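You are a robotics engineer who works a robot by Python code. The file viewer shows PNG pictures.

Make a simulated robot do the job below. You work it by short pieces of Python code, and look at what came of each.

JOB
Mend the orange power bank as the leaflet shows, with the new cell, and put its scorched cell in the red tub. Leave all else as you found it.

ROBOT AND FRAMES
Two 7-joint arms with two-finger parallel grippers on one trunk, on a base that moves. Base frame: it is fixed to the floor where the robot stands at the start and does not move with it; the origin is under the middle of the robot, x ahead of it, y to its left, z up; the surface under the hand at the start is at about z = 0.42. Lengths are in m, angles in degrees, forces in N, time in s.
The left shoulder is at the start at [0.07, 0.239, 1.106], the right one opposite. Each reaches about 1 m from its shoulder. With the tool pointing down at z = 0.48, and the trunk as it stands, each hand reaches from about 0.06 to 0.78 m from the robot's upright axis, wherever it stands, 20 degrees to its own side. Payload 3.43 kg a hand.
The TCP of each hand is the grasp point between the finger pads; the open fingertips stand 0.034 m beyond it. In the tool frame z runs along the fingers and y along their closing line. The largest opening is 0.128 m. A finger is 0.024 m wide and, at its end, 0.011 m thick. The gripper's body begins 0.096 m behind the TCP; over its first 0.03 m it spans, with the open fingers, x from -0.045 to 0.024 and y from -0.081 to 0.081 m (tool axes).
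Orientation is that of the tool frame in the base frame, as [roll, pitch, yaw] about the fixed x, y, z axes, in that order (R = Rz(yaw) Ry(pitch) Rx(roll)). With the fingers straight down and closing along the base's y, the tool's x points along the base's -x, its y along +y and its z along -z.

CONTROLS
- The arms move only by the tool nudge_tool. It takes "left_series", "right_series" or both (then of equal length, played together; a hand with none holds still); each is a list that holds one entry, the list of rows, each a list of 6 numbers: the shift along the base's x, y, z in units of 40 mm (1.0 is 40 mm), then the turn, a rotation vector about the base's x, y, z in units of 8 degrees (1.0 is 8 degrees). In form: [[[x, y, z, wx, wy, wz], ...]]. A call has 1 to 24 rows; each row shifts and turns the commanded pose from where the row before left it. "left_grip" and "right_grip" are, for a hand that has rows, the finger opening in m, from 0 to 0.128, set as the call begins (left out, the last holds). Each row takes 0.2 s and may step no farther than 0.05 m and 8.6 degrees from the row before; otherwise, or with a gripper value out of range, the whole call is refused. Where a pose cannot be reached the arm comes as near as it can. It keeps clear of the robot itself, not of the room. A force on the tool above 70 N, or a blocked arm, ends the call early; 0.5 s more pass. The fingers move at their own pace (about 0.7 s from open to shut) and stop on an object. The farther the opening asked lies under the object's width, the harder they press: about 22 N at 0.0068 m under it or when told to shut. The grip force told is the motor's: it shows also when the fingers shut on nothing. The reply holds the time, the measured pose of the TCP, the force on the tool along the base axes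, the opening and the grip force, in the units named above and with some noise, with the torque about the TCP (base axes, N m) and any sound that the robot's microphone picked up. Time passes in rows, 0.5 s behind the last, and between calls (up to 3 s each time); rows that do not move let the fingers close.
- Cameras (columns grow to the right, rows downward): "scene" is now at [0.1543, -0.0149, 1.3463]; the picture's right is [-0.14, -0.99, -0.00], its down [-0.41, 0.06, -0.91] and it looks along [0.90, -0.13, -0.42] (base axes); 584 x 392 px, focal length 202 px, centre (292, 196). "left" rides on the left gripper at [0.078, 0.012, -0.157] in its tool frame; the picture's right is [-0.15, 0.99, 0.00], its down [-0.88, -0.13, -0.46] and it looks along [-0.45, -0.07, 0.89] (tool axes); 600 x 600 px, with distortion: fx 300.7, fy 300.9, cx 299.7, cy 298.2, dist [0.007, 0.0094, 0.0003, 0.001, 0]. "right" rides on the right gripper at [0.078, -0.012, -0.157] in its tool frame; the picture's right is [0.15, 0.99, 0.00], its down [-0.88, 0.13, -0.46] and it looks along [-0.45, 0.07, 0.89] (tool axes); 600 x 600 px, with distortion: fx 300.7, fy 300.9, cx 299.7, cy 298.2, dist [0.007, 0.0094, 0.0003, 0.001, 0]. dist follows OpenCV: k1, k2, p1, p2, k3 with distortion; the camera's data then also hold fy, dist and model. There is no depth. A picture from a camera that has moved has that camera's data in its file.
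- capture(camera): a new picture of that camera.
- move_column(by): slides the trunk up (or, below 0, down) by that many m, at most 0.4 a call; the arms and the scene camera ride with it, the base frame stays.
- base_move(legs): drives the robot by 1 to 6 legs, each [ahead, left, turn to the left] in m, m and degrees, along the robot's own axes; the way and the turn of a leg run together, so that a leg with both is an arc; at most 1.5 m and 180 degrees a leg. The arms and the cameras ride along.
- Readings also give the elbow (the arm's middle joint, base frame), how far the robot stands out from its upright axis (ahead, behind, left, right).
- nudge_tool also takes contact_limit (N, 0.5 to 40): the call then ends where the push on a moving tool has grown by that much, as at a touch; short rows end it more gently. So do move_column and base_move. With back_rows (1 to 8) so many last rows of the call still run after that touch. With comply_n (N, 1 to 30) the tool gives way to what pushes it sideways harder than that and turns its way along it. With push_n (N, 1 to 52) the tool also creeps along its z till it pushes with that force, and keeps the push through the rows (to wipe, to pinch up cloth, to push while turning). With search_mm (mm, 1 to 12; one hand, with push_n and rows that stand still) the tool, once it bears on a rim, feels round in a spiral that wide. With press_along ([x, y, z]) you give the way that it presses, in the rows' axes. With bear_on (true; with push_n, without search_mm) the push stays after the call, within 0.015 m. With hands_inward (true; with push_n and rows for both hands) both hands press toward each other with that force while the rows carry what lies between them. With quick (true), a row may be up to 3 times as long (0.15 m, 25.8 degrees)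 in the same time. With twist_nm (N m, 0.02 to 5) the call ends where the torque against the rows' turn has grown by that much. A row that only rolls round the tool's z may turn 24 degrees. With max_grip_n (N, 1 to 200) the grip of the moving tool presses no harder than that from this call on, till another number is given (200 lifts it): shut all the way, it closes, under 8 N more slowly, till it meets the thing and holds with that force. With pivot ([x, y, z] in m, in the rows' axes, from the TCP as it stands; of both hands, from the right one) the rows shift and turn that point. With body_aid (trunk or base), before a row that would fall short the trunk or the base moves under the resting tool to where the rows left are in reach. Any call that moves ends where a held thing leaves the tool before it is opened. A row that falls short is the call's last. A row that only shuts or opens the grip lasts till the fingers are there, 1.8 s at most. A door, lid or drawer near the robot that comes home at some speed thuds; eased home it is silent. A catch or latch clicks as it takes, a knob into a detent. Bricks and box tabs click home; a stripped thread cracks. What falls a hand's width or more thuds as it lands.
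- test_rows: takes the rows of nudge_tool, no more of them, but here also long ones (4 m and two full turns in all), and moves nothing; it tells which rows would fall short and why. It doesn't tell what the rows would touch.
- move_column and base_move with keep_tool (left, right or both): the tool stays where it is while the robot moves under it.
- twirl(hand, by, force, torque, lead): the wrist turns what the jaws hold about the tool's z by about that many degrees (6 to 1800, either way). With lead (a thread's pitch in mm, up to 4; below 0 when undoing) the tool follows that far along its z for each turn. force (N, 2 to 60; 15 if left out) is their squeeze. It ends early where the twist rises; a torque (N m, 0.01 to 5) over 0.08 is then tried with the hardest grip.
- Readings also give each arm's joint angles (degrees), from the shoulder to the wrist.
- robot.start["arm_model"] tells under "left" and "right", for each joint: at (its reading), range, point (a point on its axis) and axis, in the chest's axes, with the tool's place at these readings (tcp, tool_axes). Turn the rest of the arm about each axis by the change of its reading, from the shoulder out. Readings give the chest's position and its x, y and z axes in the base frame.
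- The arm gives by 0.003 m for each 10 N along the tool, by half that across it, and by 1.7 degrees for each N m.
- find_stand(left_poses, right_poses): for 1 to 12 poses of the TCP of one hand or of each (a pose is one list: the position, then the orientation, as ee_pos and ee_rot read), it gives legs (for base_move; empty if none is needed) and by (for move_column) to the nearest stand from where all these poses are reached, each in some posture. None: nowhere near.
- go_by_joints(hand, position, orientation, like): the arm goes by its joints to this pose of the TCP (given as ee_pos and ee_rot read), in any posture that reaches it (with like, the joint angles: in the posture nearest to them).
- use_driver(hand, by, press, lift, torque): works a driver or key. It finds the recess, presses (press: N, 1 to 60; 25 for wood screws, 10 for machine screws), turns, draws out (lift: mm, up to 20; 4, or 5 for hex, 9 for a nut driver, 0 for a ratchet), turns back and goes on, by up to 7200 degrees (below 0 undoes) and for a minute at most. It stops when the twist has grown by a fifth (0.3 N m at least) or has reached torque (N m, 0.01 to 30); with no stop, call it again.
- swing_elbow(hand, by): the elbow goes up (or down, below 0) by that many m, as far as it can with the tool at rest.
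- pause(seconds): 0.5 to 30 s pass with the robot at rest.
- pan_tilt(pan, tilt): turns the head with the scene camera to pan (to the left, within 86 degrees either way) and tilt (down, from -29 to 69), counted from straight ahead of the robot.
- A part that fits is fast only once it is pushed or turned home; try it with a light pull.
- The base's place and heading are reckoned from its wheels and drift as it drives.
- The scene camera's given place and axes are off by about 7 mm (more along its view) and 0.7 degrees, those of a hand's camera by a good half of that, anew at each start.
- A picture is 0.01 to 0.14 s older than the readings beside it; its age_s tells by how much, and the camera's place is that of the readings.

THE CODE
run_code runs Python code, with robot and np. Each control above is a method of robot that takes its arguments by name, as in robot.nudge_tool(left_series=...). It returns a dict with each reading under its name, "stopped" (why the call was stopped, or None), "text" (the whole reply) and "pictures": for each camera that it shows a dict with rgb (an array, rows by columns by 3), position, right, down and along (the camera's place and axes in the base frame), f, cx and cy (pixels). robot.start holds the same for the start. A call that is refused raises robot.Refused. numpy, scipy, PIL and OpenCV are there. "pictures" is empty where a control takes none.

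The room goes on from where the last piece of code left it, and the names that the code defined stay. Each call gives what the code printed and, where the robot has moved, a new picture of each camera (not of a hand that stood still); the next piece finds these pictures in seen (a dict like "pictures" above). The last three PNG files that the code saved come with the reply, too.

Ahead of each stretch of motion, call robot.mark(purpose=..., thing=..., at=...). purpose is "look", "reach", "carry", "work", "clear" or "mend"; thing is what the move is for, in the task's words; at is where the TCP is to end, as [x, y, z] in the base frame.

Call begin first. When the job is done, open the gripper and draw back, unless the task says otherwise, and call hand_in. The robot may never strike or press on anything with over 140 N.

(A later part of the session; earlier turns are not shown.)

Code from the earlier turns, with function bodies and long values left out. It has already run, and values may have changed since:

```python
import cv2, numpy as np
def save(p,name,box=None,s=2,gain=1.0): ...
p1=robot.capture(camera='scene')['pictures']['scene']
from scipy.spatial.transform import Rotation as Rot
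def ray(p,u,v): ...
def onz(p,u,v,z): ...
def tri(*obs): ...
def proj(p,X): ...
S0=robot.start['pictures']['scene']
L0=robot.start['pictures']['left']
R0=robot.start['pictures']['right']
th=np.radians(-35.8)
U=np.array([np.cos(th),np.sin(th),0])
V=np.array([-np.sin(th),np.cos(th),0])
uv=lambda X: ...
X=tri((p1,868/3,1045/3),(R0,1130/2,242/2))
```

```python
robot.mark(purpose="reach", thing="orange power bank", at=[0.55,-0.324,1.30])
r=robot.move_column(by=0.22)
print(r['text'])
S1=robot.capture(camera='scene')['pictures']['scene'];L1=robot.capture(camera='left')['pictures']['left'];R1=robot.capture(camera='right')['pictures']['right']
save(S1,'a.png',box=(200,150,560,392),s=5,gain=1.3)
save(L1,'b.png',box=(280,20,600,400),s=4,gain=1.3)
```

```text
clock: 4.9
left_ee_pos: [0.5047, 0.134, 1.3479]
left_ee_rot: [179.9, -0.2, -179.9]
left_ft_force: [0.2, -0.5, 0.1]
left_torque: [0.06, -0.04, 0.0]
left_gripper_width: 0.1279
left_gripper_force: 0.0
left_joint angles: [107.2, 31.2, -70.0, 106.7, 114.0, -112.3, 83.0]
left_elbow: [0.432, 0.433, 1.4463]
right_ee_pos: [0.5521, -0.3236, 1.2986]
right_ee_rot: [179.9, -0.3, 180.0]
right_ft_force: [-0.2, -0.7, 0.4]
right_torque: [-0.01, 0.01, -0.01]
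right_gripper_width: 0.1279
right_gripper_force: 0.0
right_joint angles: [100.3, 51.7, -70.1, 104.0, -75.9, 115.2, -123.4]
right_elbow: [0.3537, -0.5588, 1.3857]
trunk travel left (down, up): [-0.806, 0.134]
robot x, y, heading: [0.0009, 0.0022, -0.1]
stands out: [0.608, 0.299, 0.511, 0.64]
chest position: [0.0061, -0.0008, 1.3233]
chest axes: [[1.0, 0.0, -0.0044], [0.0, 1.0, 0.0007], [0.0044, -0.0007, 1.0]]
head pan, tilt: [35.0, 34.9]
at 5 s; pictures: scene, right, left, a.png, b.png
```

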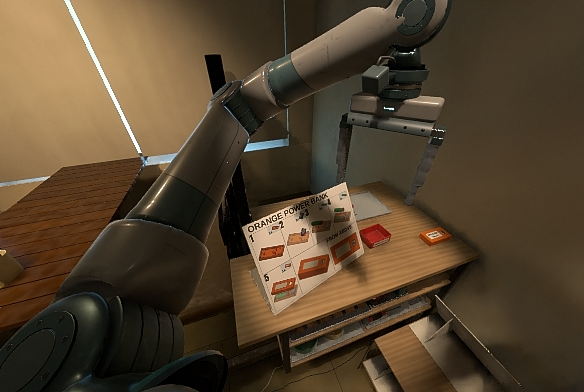

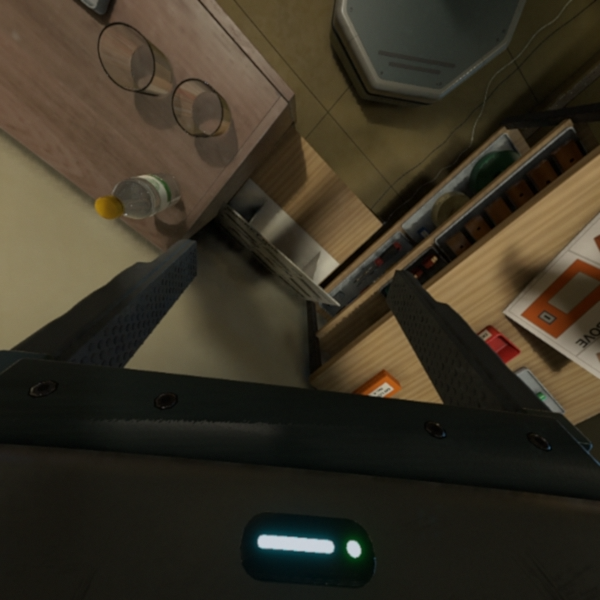

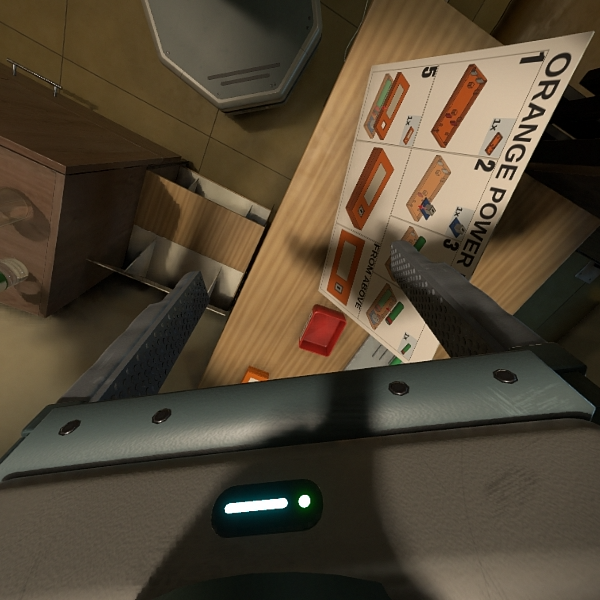

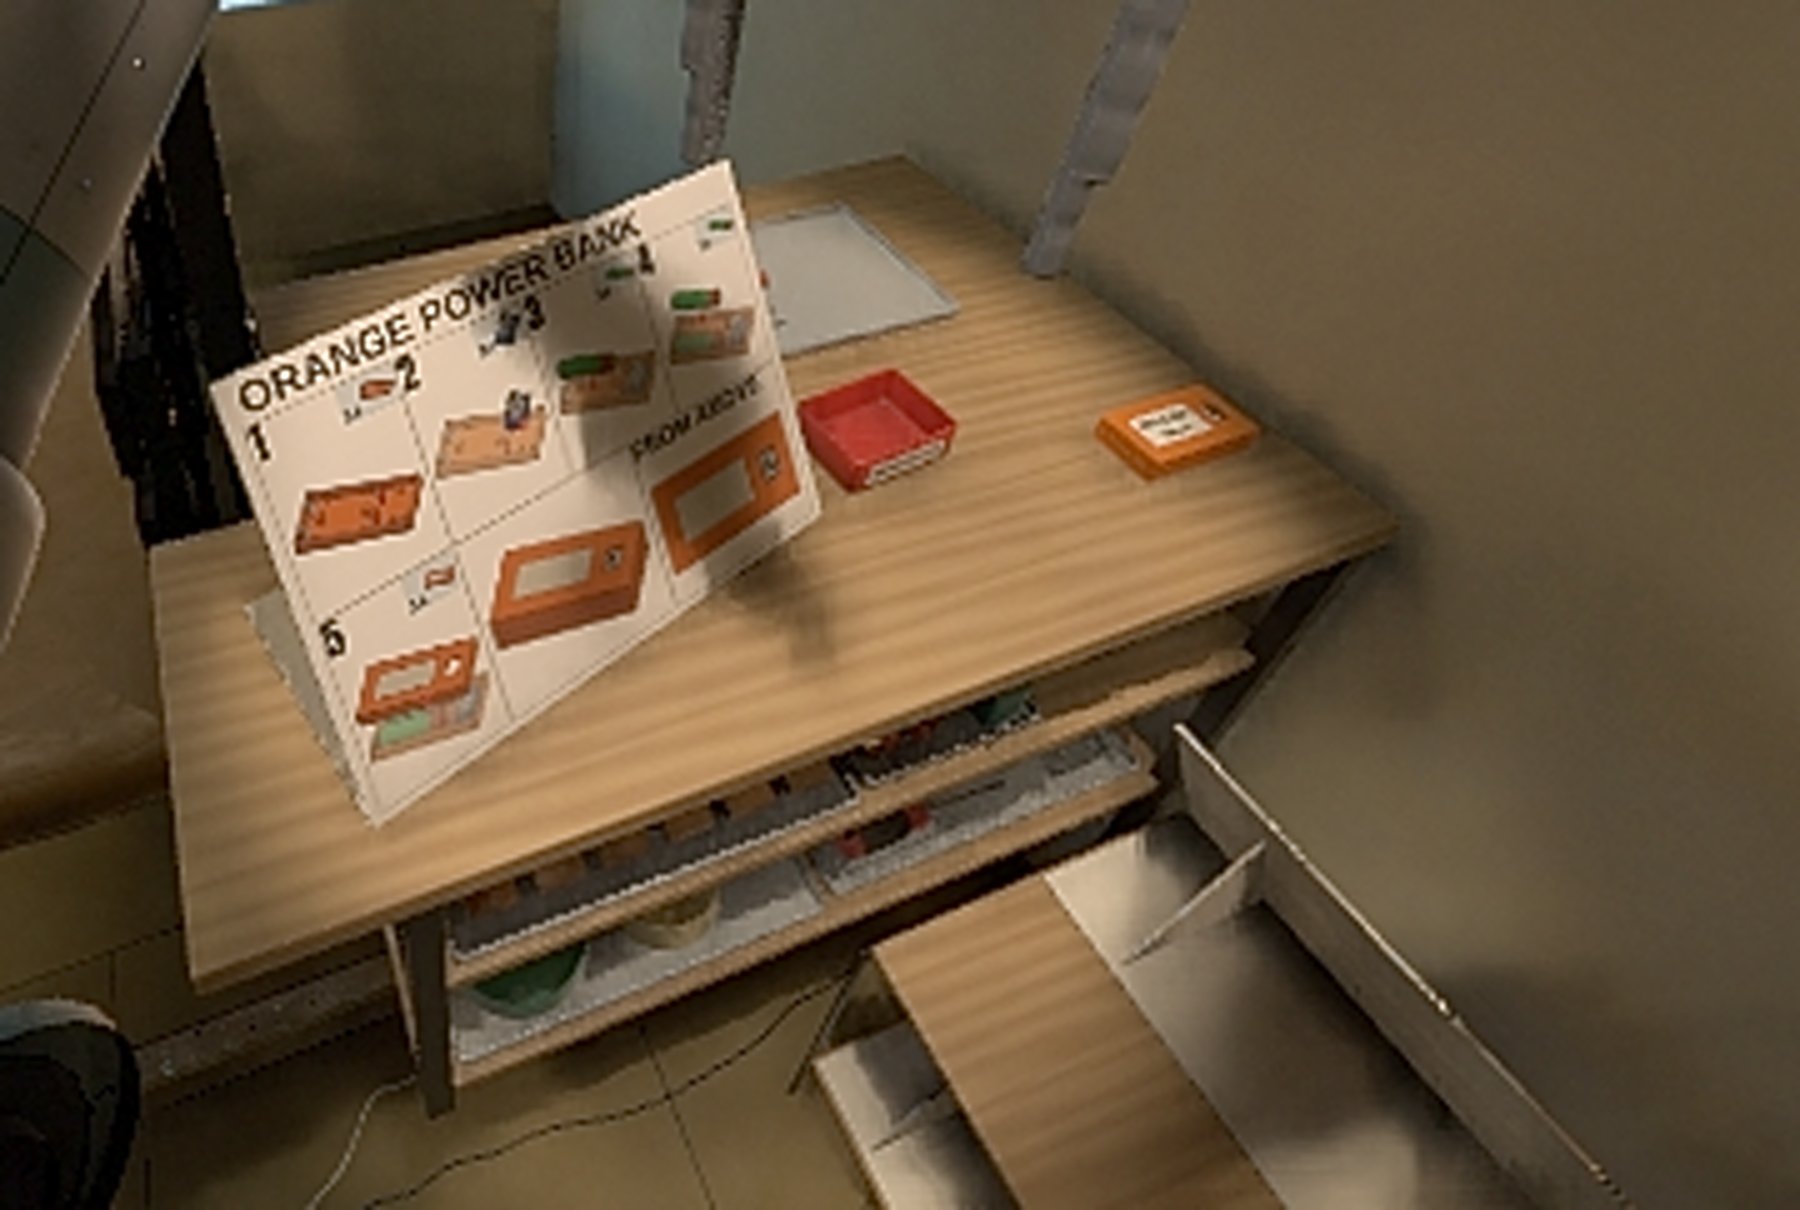

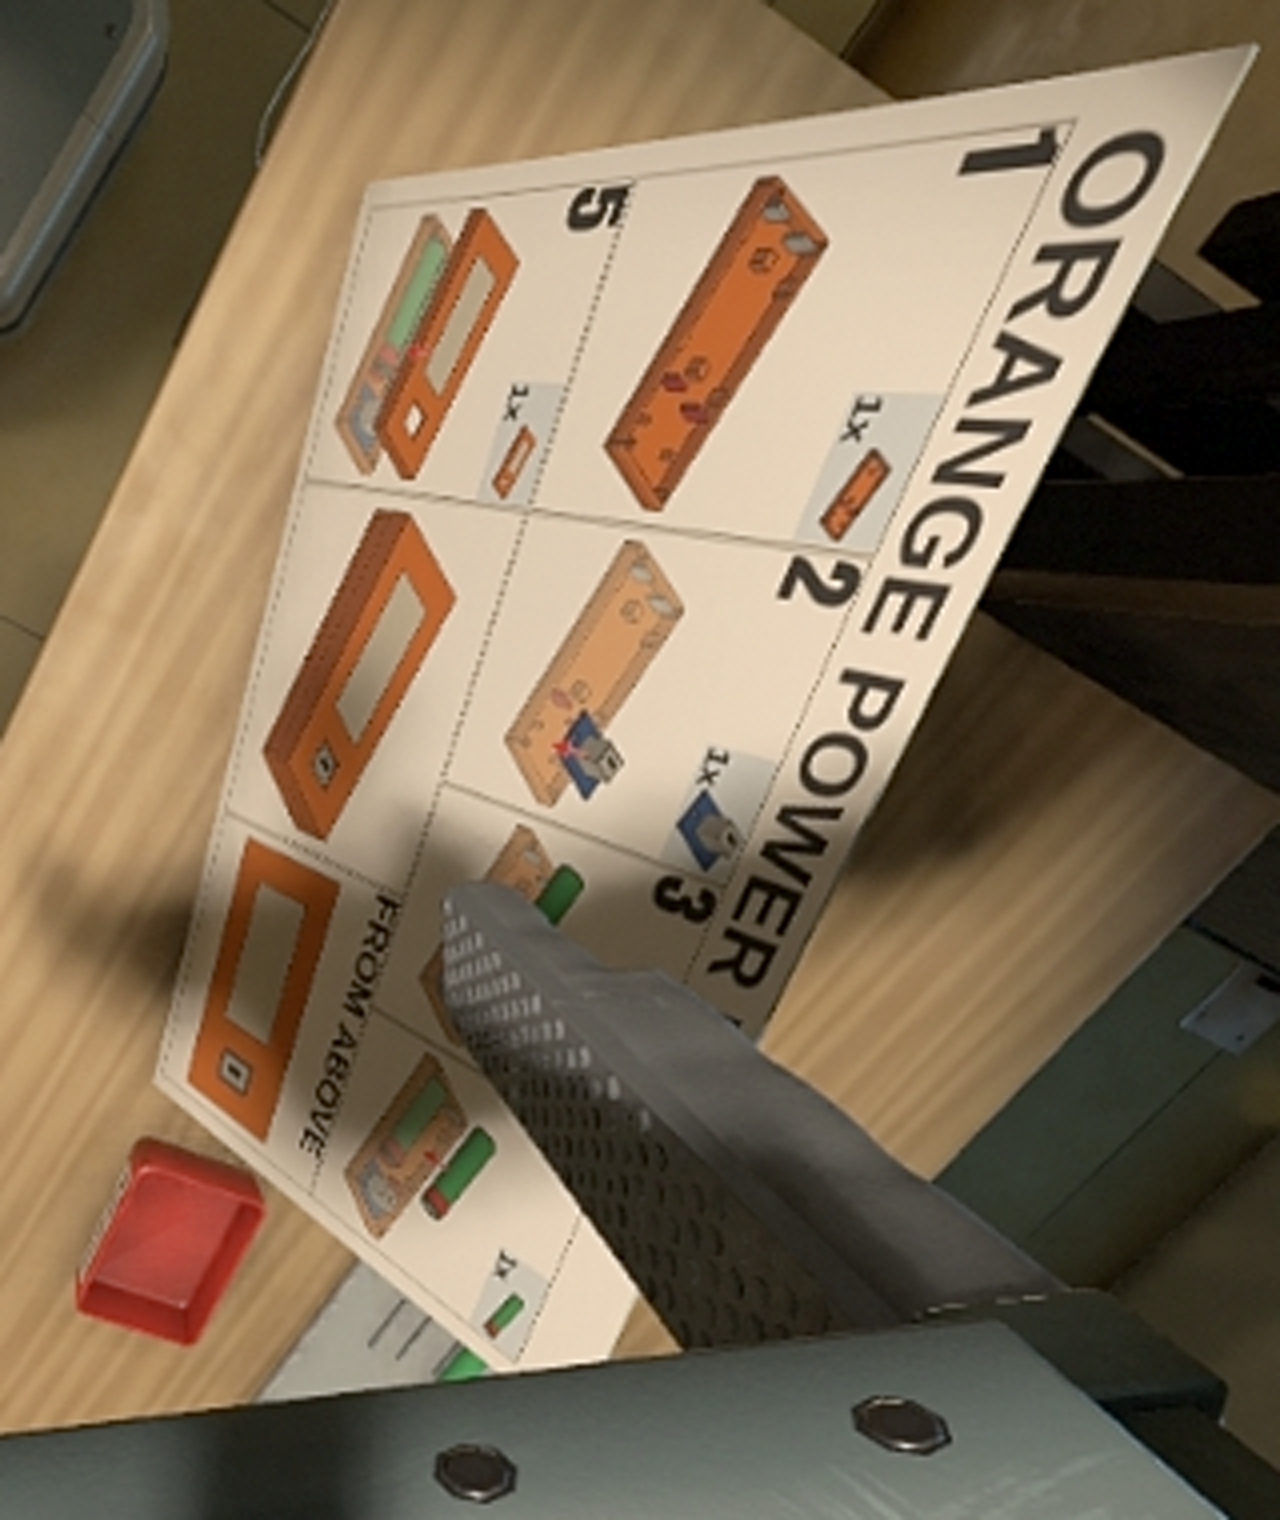

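```python
BL=tri((L0,419,14),(L1,280+367/4,20+185/4),(S1,200+374/5,150+826/5),(p1,805/3,820/3));print(BL)
BR=tri((L0,326.7,348),(L1,280+154/4,20+1080/4),(R1,504,312));print(BR)
TL=tri((L1,280+1257/4,20+43/4),(S1,200+210/5,150+383/5));print(TL)
BL,BR,TL=BL[0],BR[0],TL[0];TR=BR+TL-BL;print('TR',TR,proj(S1,TR),(200+728/5,150+158/5))
print(np.linalg.norm(BR-BL),np.linalg.norm(TL-BL))
def rect(p,O,A,B,W,H):
    s,t=np.meshgrid((np.arange(W)+.5)/W,(np.arange(H)+.5)/H)
    X=O+s[...,None]*A+t[...,None]*B
    m=proj(p,X.reshape(-1,3)).reshape(H,W,2).astype(np.float32)
    return cv2.remap(p['rgb'],m[...,0],m[...,1],cv2.INTER_CUBIC)
def avg(cam,n=6):
    ps=[robot.capture(camera=cam)['pictures'][cam] for i in range(n)]
    p=dict(ps[-1]);p['rgb']=np.mean([q['rgb'].astype(float) for q in ps],0).round().astype(np.uint8)
    for k in ('position','right','down','along'):
        p[k]=np.mean([q[k] for q in ps],0)
    return p
L1=avg('left')
save(rect(L1,TL,BR-BL,BL-TL,1700,1150),'a.png',s=1,gain=1.2)
save(rect(L0,TL,BR-BL,BL-TL,1700,1150),'b.png',s=1,gain=1.3)
for n,X in dict(fr=onz(R1,310,380,.895),e1=onz(L1,373,0,.895),e2=onz(L1,200,385,.895),cell=onz(L1,396,362,.91),cellR=onz(R1,541,396,.91)).items(): print(n,X,uv(X))
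for q in [(385,210),(430,180),(470,145),(485,95),(510,60)]: print('cable',uv(onz(R1,*q,0)))
```

```text
(array([0.3372, 0.2692, 0.9053]), [0.0035, 0.0068, 0.0071, 0.0052])
(array([0.7249, 0.1458, 0.8893]), [0.0016, 0.002, 0.0035])
(array([0.3837, 0.3986, 1.1669]), [0.0047, 0.0047])
TR [0.7714 0.2752 1.1509] [[341.2482 182.605 ]] (345.6, 181.6)
0.4071791374812811 0.29553539551126534
fr [ 0.9734 -0.2351  0.895 ] (0.927, 0.379, 0.895)
e1 [0.2549 0.282  0.895 ] (0.042, 0.378, 0.895)
e2 [ 0.9512 -0.1999  0.895 ] (0.888, 0.394, 0.895)
cell [0.9374 0.3121 0.91  ] (0.578, 0.801, 0.91)
cellR [0.9262 0.3197 0.91  ] (0.564, 0.801, 0.91)
cable (0.496, 0.487, 0.0)
cable (0.273, 0.529, 0.0)
cable (0.074, 0.534, 0.0)
cable (-0.06, 0.419, 0.0)
cable (-0.18, 0.388, 0.0)
at 5 s; pictures: a.png, b.png
```

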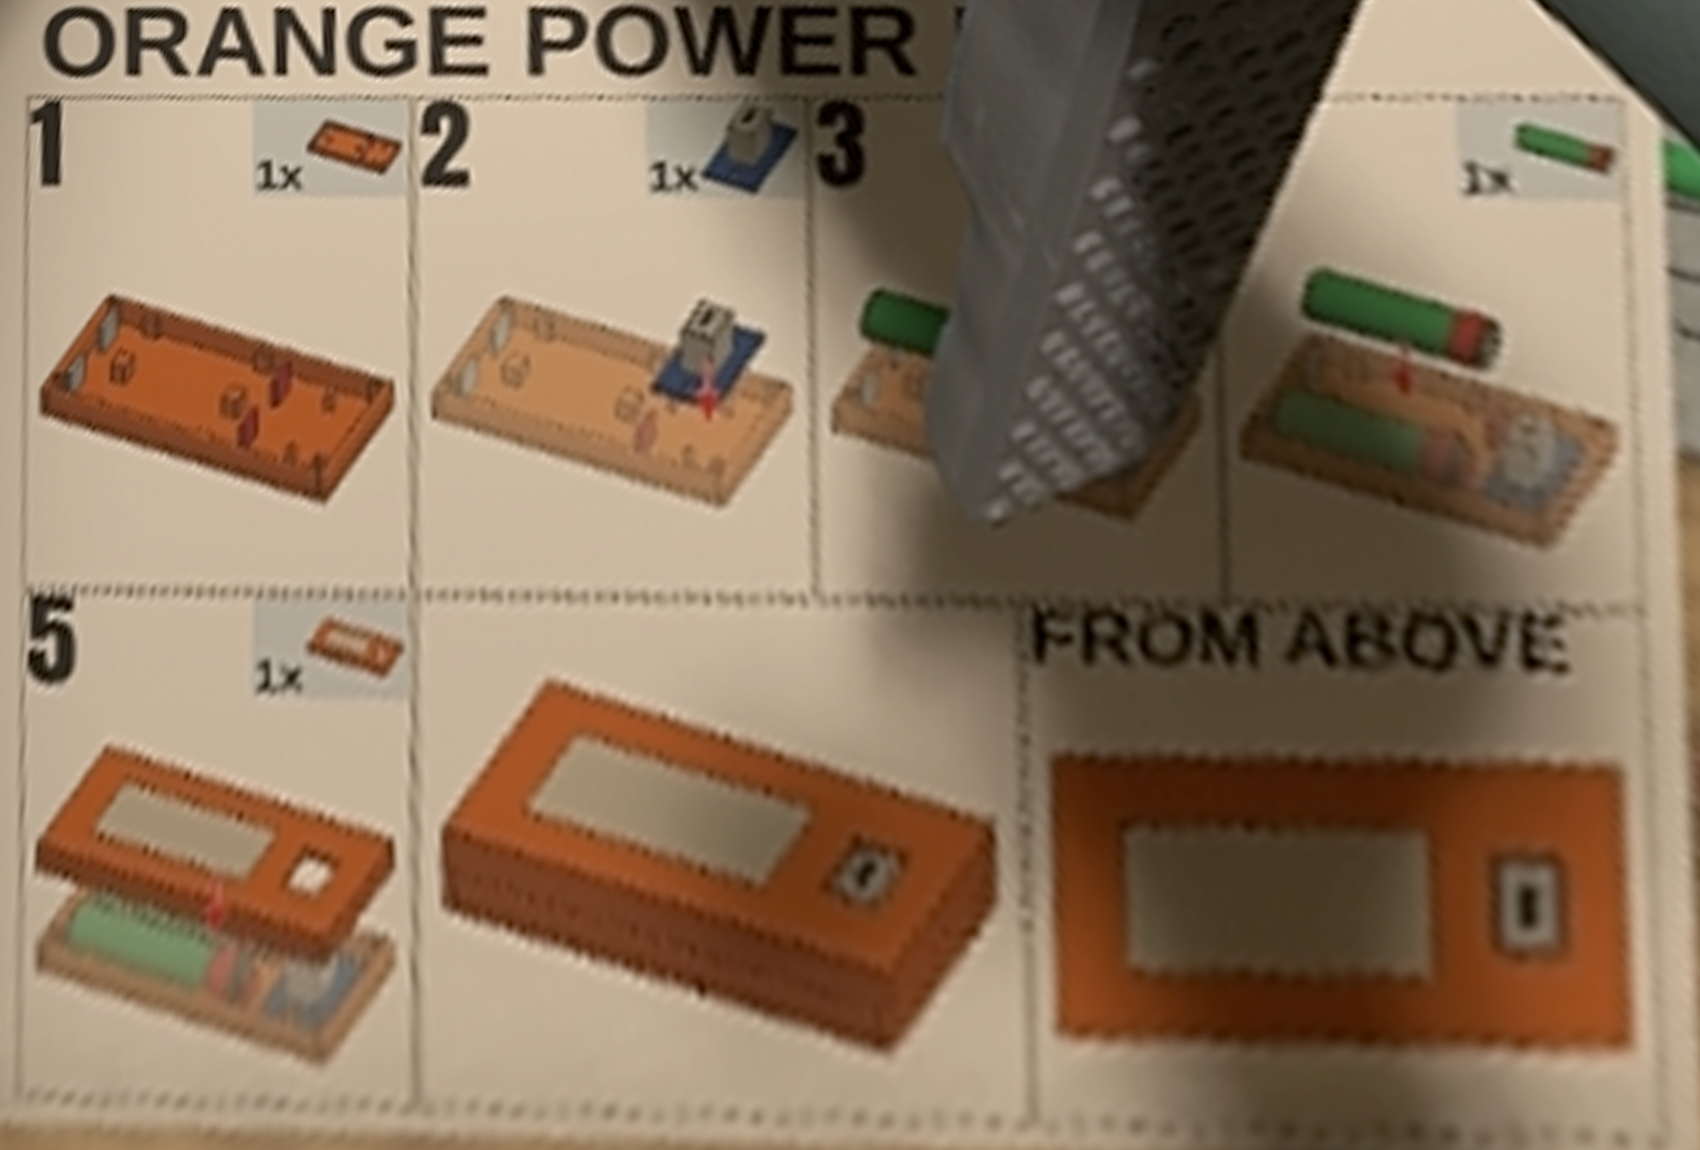

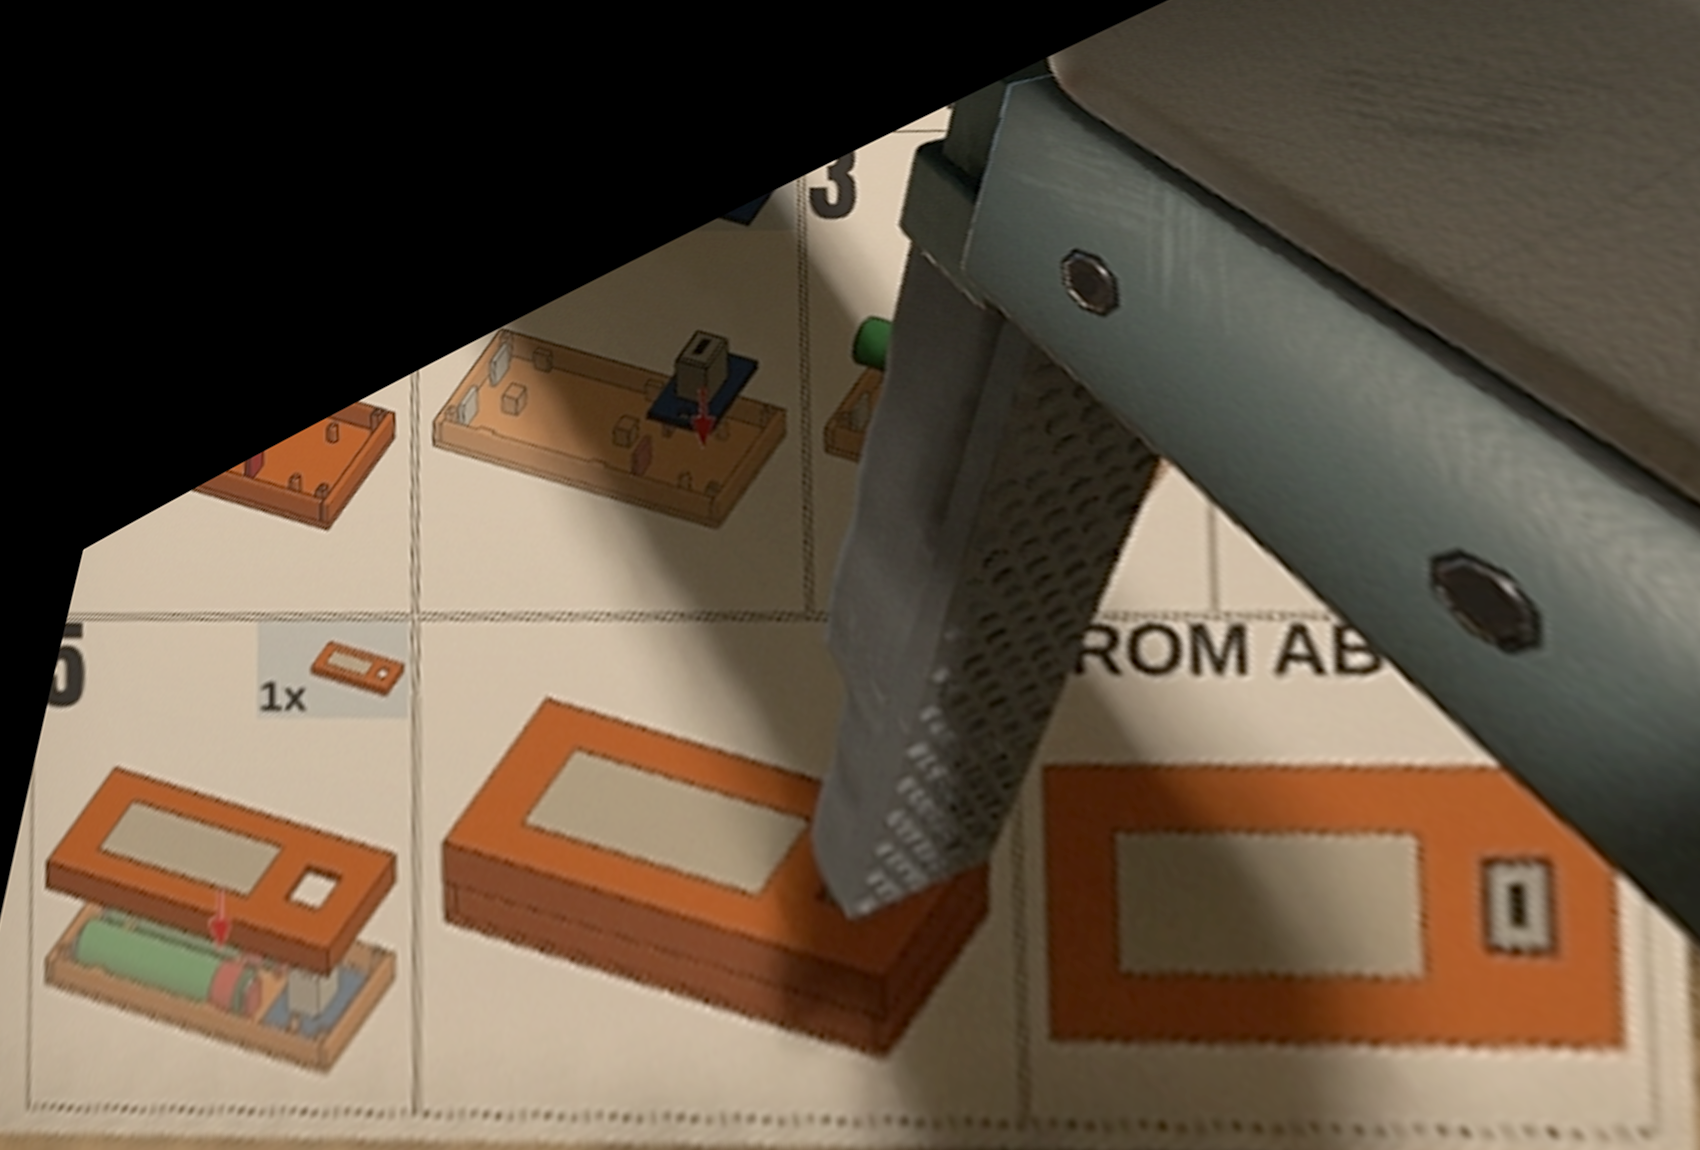

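```python
from scipy.spatial.transform import Slerp
from scipy.interpolate import PchipInterpolator
def state():
    return robot.capture(camera='scene')
def pose(r,h): return np.array(r[h+'_ee_pos']),Rot.from_euler('xyz',r[h+'_ee_rot'],degrees=True)
def down(yaw,tilt=0):
    # yaw: heading of the hand (camera behind it); tilt: fingers lean forward along heading
    return Rot.from_euler('z',yaw,degrees=True)*Rot.from_euler('y',-tilt,degrees=True)*Rot.from_euler('xyz',[180,0,180],degrees=True)
def path(p0,R0_,way,n):
    # way: list of (pos,R); smooth curve through them, eased in and out
    P=[p0]+[np.array(w[0],float) for w in way];Rs=[R0_]+[w[1] for w in way]
    d=[max(np.linalg.norm(P[i+1]-P[i])/0.04,np.degrees((Rs[i+1]*Rs[i].inv()).magnitude())/7,1e-4) for i in range(len(P)-1)]
    s=np.r_[0,np.cumsum(d)]
    if n is None: return s[-1]
    w=np.ones(n)
    if n>=4: w[0]=w[-1]=0.4
    if n>=7: w[1]=w[-2]=0.75
    t=np.clip(np.r_[0,np.cumsum(w)]/w.sum()*s[-1],0,s[-1])
    PP=PchipInterpolator(s,np.array(P))(t);RR=Slerp(s,Rot.concatenate(Rs))(t)
    return [list(map(float,np.r_[(PP[i+1]-PP[i])/0.04,(RR[i+1]*RR[i].inv()).as_rotvec(degrees=True)/8])) for i in range(n)]
def mpose(h,k=4):
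    rs=[state() for i in range(k)]
    return np.mean([pose(r,h)[0] for r in rs],0),Rot.concatenate([pose(r,h)[1] for r in rs]).mean()
def plan(left=None,right=None,n=None,hold=0):
    cur={h:mpose(h) for h,w in (('left',left),('right',right)) if w is not None}
    ws={'left':left,'right':right}
    if n is None: n=min(24-hold,int(np.ceil(max(path(*cur[h],ws[h],None) for h in cur)*1.1+2)))
    return {h+'_series':[path(*cur[h],ws[h],n)+[[0]*6]*hold] for h in cur}
def brief(r,hs=('left','right')):
    print('stopped:',r['stopped'],'t',r.get('clock'))
    for h in hs:
        print(h,r[h+'_ee_pos'],r[h+'_ee_rot'],'F',r[h+'_ft_force'],'T',r[h+'_torque'],'w',r[h+'_gripper_width'],'gf',r[h+'_gripper_force'],'\n   q',r[h+'_joint angles'],'elbow uv',uv(np.array(r[h+'_elbow'])))
    known=('clock','left_','right_','trunk','robot x','stands','chest a','head')
    for l in r['text'].split('\n'):
        if not l.startswith(known) or 'mean' in l: print('  >',l)
def move(left=None,right=None,n=None,hold=0,**kw):
    r=robot.nudge_tool(**plan(left,right,n,hold),**kw);brief(r,[h for h,w in (('left',left),('right',right)) if w is not None]);return r
def test(left=None,right=None,n=None): print(robot.test_rows(**plan(left,right,n))['text'])
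print(state().keys())
for q in [(1097,424),(1145,460),(1257,425),(1202,383)]:
    X=onz(S1,200+q[0]/5,150+q[1]/5,0.92);print(X,uv(X))
test(right=[([0.65,-0.12,1.17],down(-30))])
```

```text
dict_keys(['stopped', 'text', 'taken', 'pictures'])
[ 0.9364 -0.0393  0.92  ] (0.782, 0.516, 0.92)
[ 0.9142 -0.0772  0.92  ] (0.787, 0.472, 0.92)
[ 1.0119 -0.1499  0.92  ] (0.908, 0.47, 0.92)
[ 1.0443 -0.1078  0.92  ] (0.91, 0.523, 0.92)
Traceback (most recent call last):
  File "code8", line 39, in test
    def test(left=None,right=None,n=None): print(robot.test_rows(**plan(left,right,n))['text'])
                                                                   ~~~~^^^^^^^^^^^^^^
  File "code8", line 26, in plan
    cur={h:mpose(h) for h,w in (('left',left),('right',right)) if w is not None}
           ~~~~~^^^
  File "code8", line 24, in mpose
    return np.mean([pose(r,h)[0] for r in rs],0),Rot.concatenate([pose(r,h)[1] for r in rs]).mean()
                    ~~~~^^^^^
  File "code8", line 6, in pose
    def pose(r,h): return np.array(r[h+'_ee_pos']),Rot.from_euler('xyz',r[h+'_ee_rot'],degrees=True)
                                   ~^^^^^^^^^^^^^
KeyError: 'right_ee_pos'
at 5 s; pictures: none, as the robot has not moved
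```

```python
last=r
def mpose(h,k=4): return pose(last,h)
def move(left=None,right=None,n=None,hold=0,**kw):
    global last
    last=robot.nudge_tool(**plan(left,right,n,hold),**kw);brief(last,[h for h,w in (('left',left),('right',right)) if w is not None]);return last
print(state()['text'],state()['taken'])
for i in range(3): 
    p=robot.capture(camera='right')['pictures']['right'];print(p['position'],p['along'])
for h,p in (('left',L1),('right',R1)):
    P,R=pose(last,h);print(h,R.inv().apply(p['position']-P),R.inv().apply([p['right'],p['down'],p['along']]))
test(right=[([0.65,-0.12,1.17],down(-30))])
```

```text
taken 
[ 0.4742 -0.3342  1.4558] [ 0.4489  0.0668 -0.891 ]
[ 0.4742 -0.3342  1.4558] [ 0.4489  0.0668 -0.891 ]
[ 0.4742 -0.3342  1.4558] [ 0.4489  0.0668 -0.891 ]
left [ 0.0772  0.0114 -0.1572] [[-0.1479  0.9889 -0.0001]
 [-0.8804 -0.1318 -0.4556]
 [-0.4505 -0.0673  0.8902]]
right [ 0.0787 -0.0103 -0.1568] [[ 0.1455  0.9893  0.0016]
 [-0.8793  0.1301 -0.4583]
 [-0.4536  0.0652  0.8888]]
every row is in reach
at 5 s; pictures: scene
```

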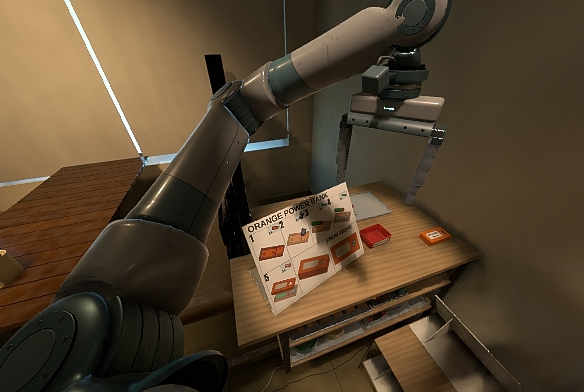

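```python
robot.mark(purpose="reach", thing="orange power bank", at=[0.65,-0.12,1.15])
r=move(right=[([0.65,-0.12,1.15],down(-36))],right_grip=0.09)
print(r['stands out'],r['chest position'])
```

```text
stopped: None t 8.0
right [0.6469, -0.1188, 1.1517] [-179.7, 0.2, 144.2] F [-0.5, 0.2, 0.1] T [0.03, 0.05, -0.02] w 0.09 gf 0.0 
   q [97.2, 27.0, -91.0, 90.9, -84.0, 92.2, -80.3] elbow uv (0.614, -0.057, 1.376)
  > right joints allow a turn about the tool's z of: [250.0, -90.0]
  > chest position: [0.0067, -0.0004, 1.3256]
[0.704, 0.299, 0.512, 0.475] [0.0067, -0.0004, 1.3256]
at 8 s; pictures: scene, right
```

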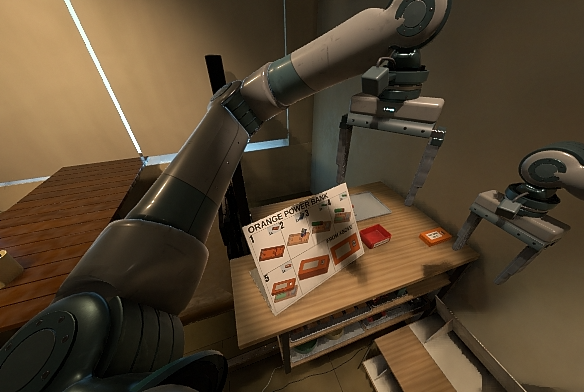

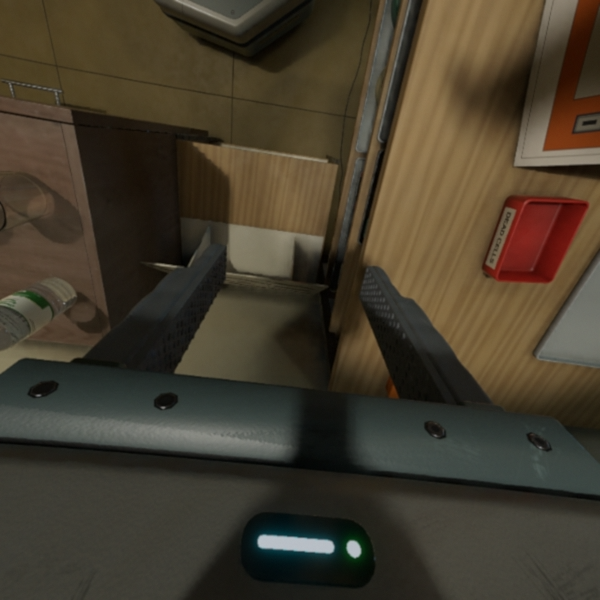

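```python
R2=seen['right']
robot.mark(purpose="reach", thing="orange power bank", at=[0.894,-0.161,1.15])
last=robot.base_move(legs=[[0.246,-0.042,0]]);brief(last);print(last['robot x, y, heading'])
last=robot.pan_tilt(pan=5,tilt=45)
S3=avg('scene');L3=avg('left');R3=avg('right')
save(S3,'a.png',box=(120,90,440,310),s=5,gain=1.3)
save(L3,'b.png',box=(180,80,580,400),s=4,gain=1.3)
save(R3,'c.png',box=(280,50,520,290),s=5,gain=1.5)
```

```text
stopped: None t 10.6
left [0.7507, 0.0924, 1.3494] [179.9, -0.2, -179.9] F [0.2, 0.2, 0.5] T [-0.02, -0.01, 0.03] w 0.1279 gf 0.0 
   q [107.1, 31.2, -70.0, 106.8, 113.9, -112.2, 83.1] elbow uv (0.315, 0.716, 1.449)
right [0.8916, -0.1585, 1.152] [-179.7, 0.1, 144.2] F [0.1, 0.5, 0.3] T [-0.02, 0.02, -0.03] w 0.09 gf 0.1 
   q [97.2, 27.0, -91.1, 90.8, -83.9, 92.2, -80.3] elbow uv (0.834, 0.054, 1.377)
  > chest position: [0.2509, -0.0419, 1.3254]
[0.2444, -0.0433, 0.2]
at 12 s; pictures: scene, right, left, a.png, b.png, c.png
```

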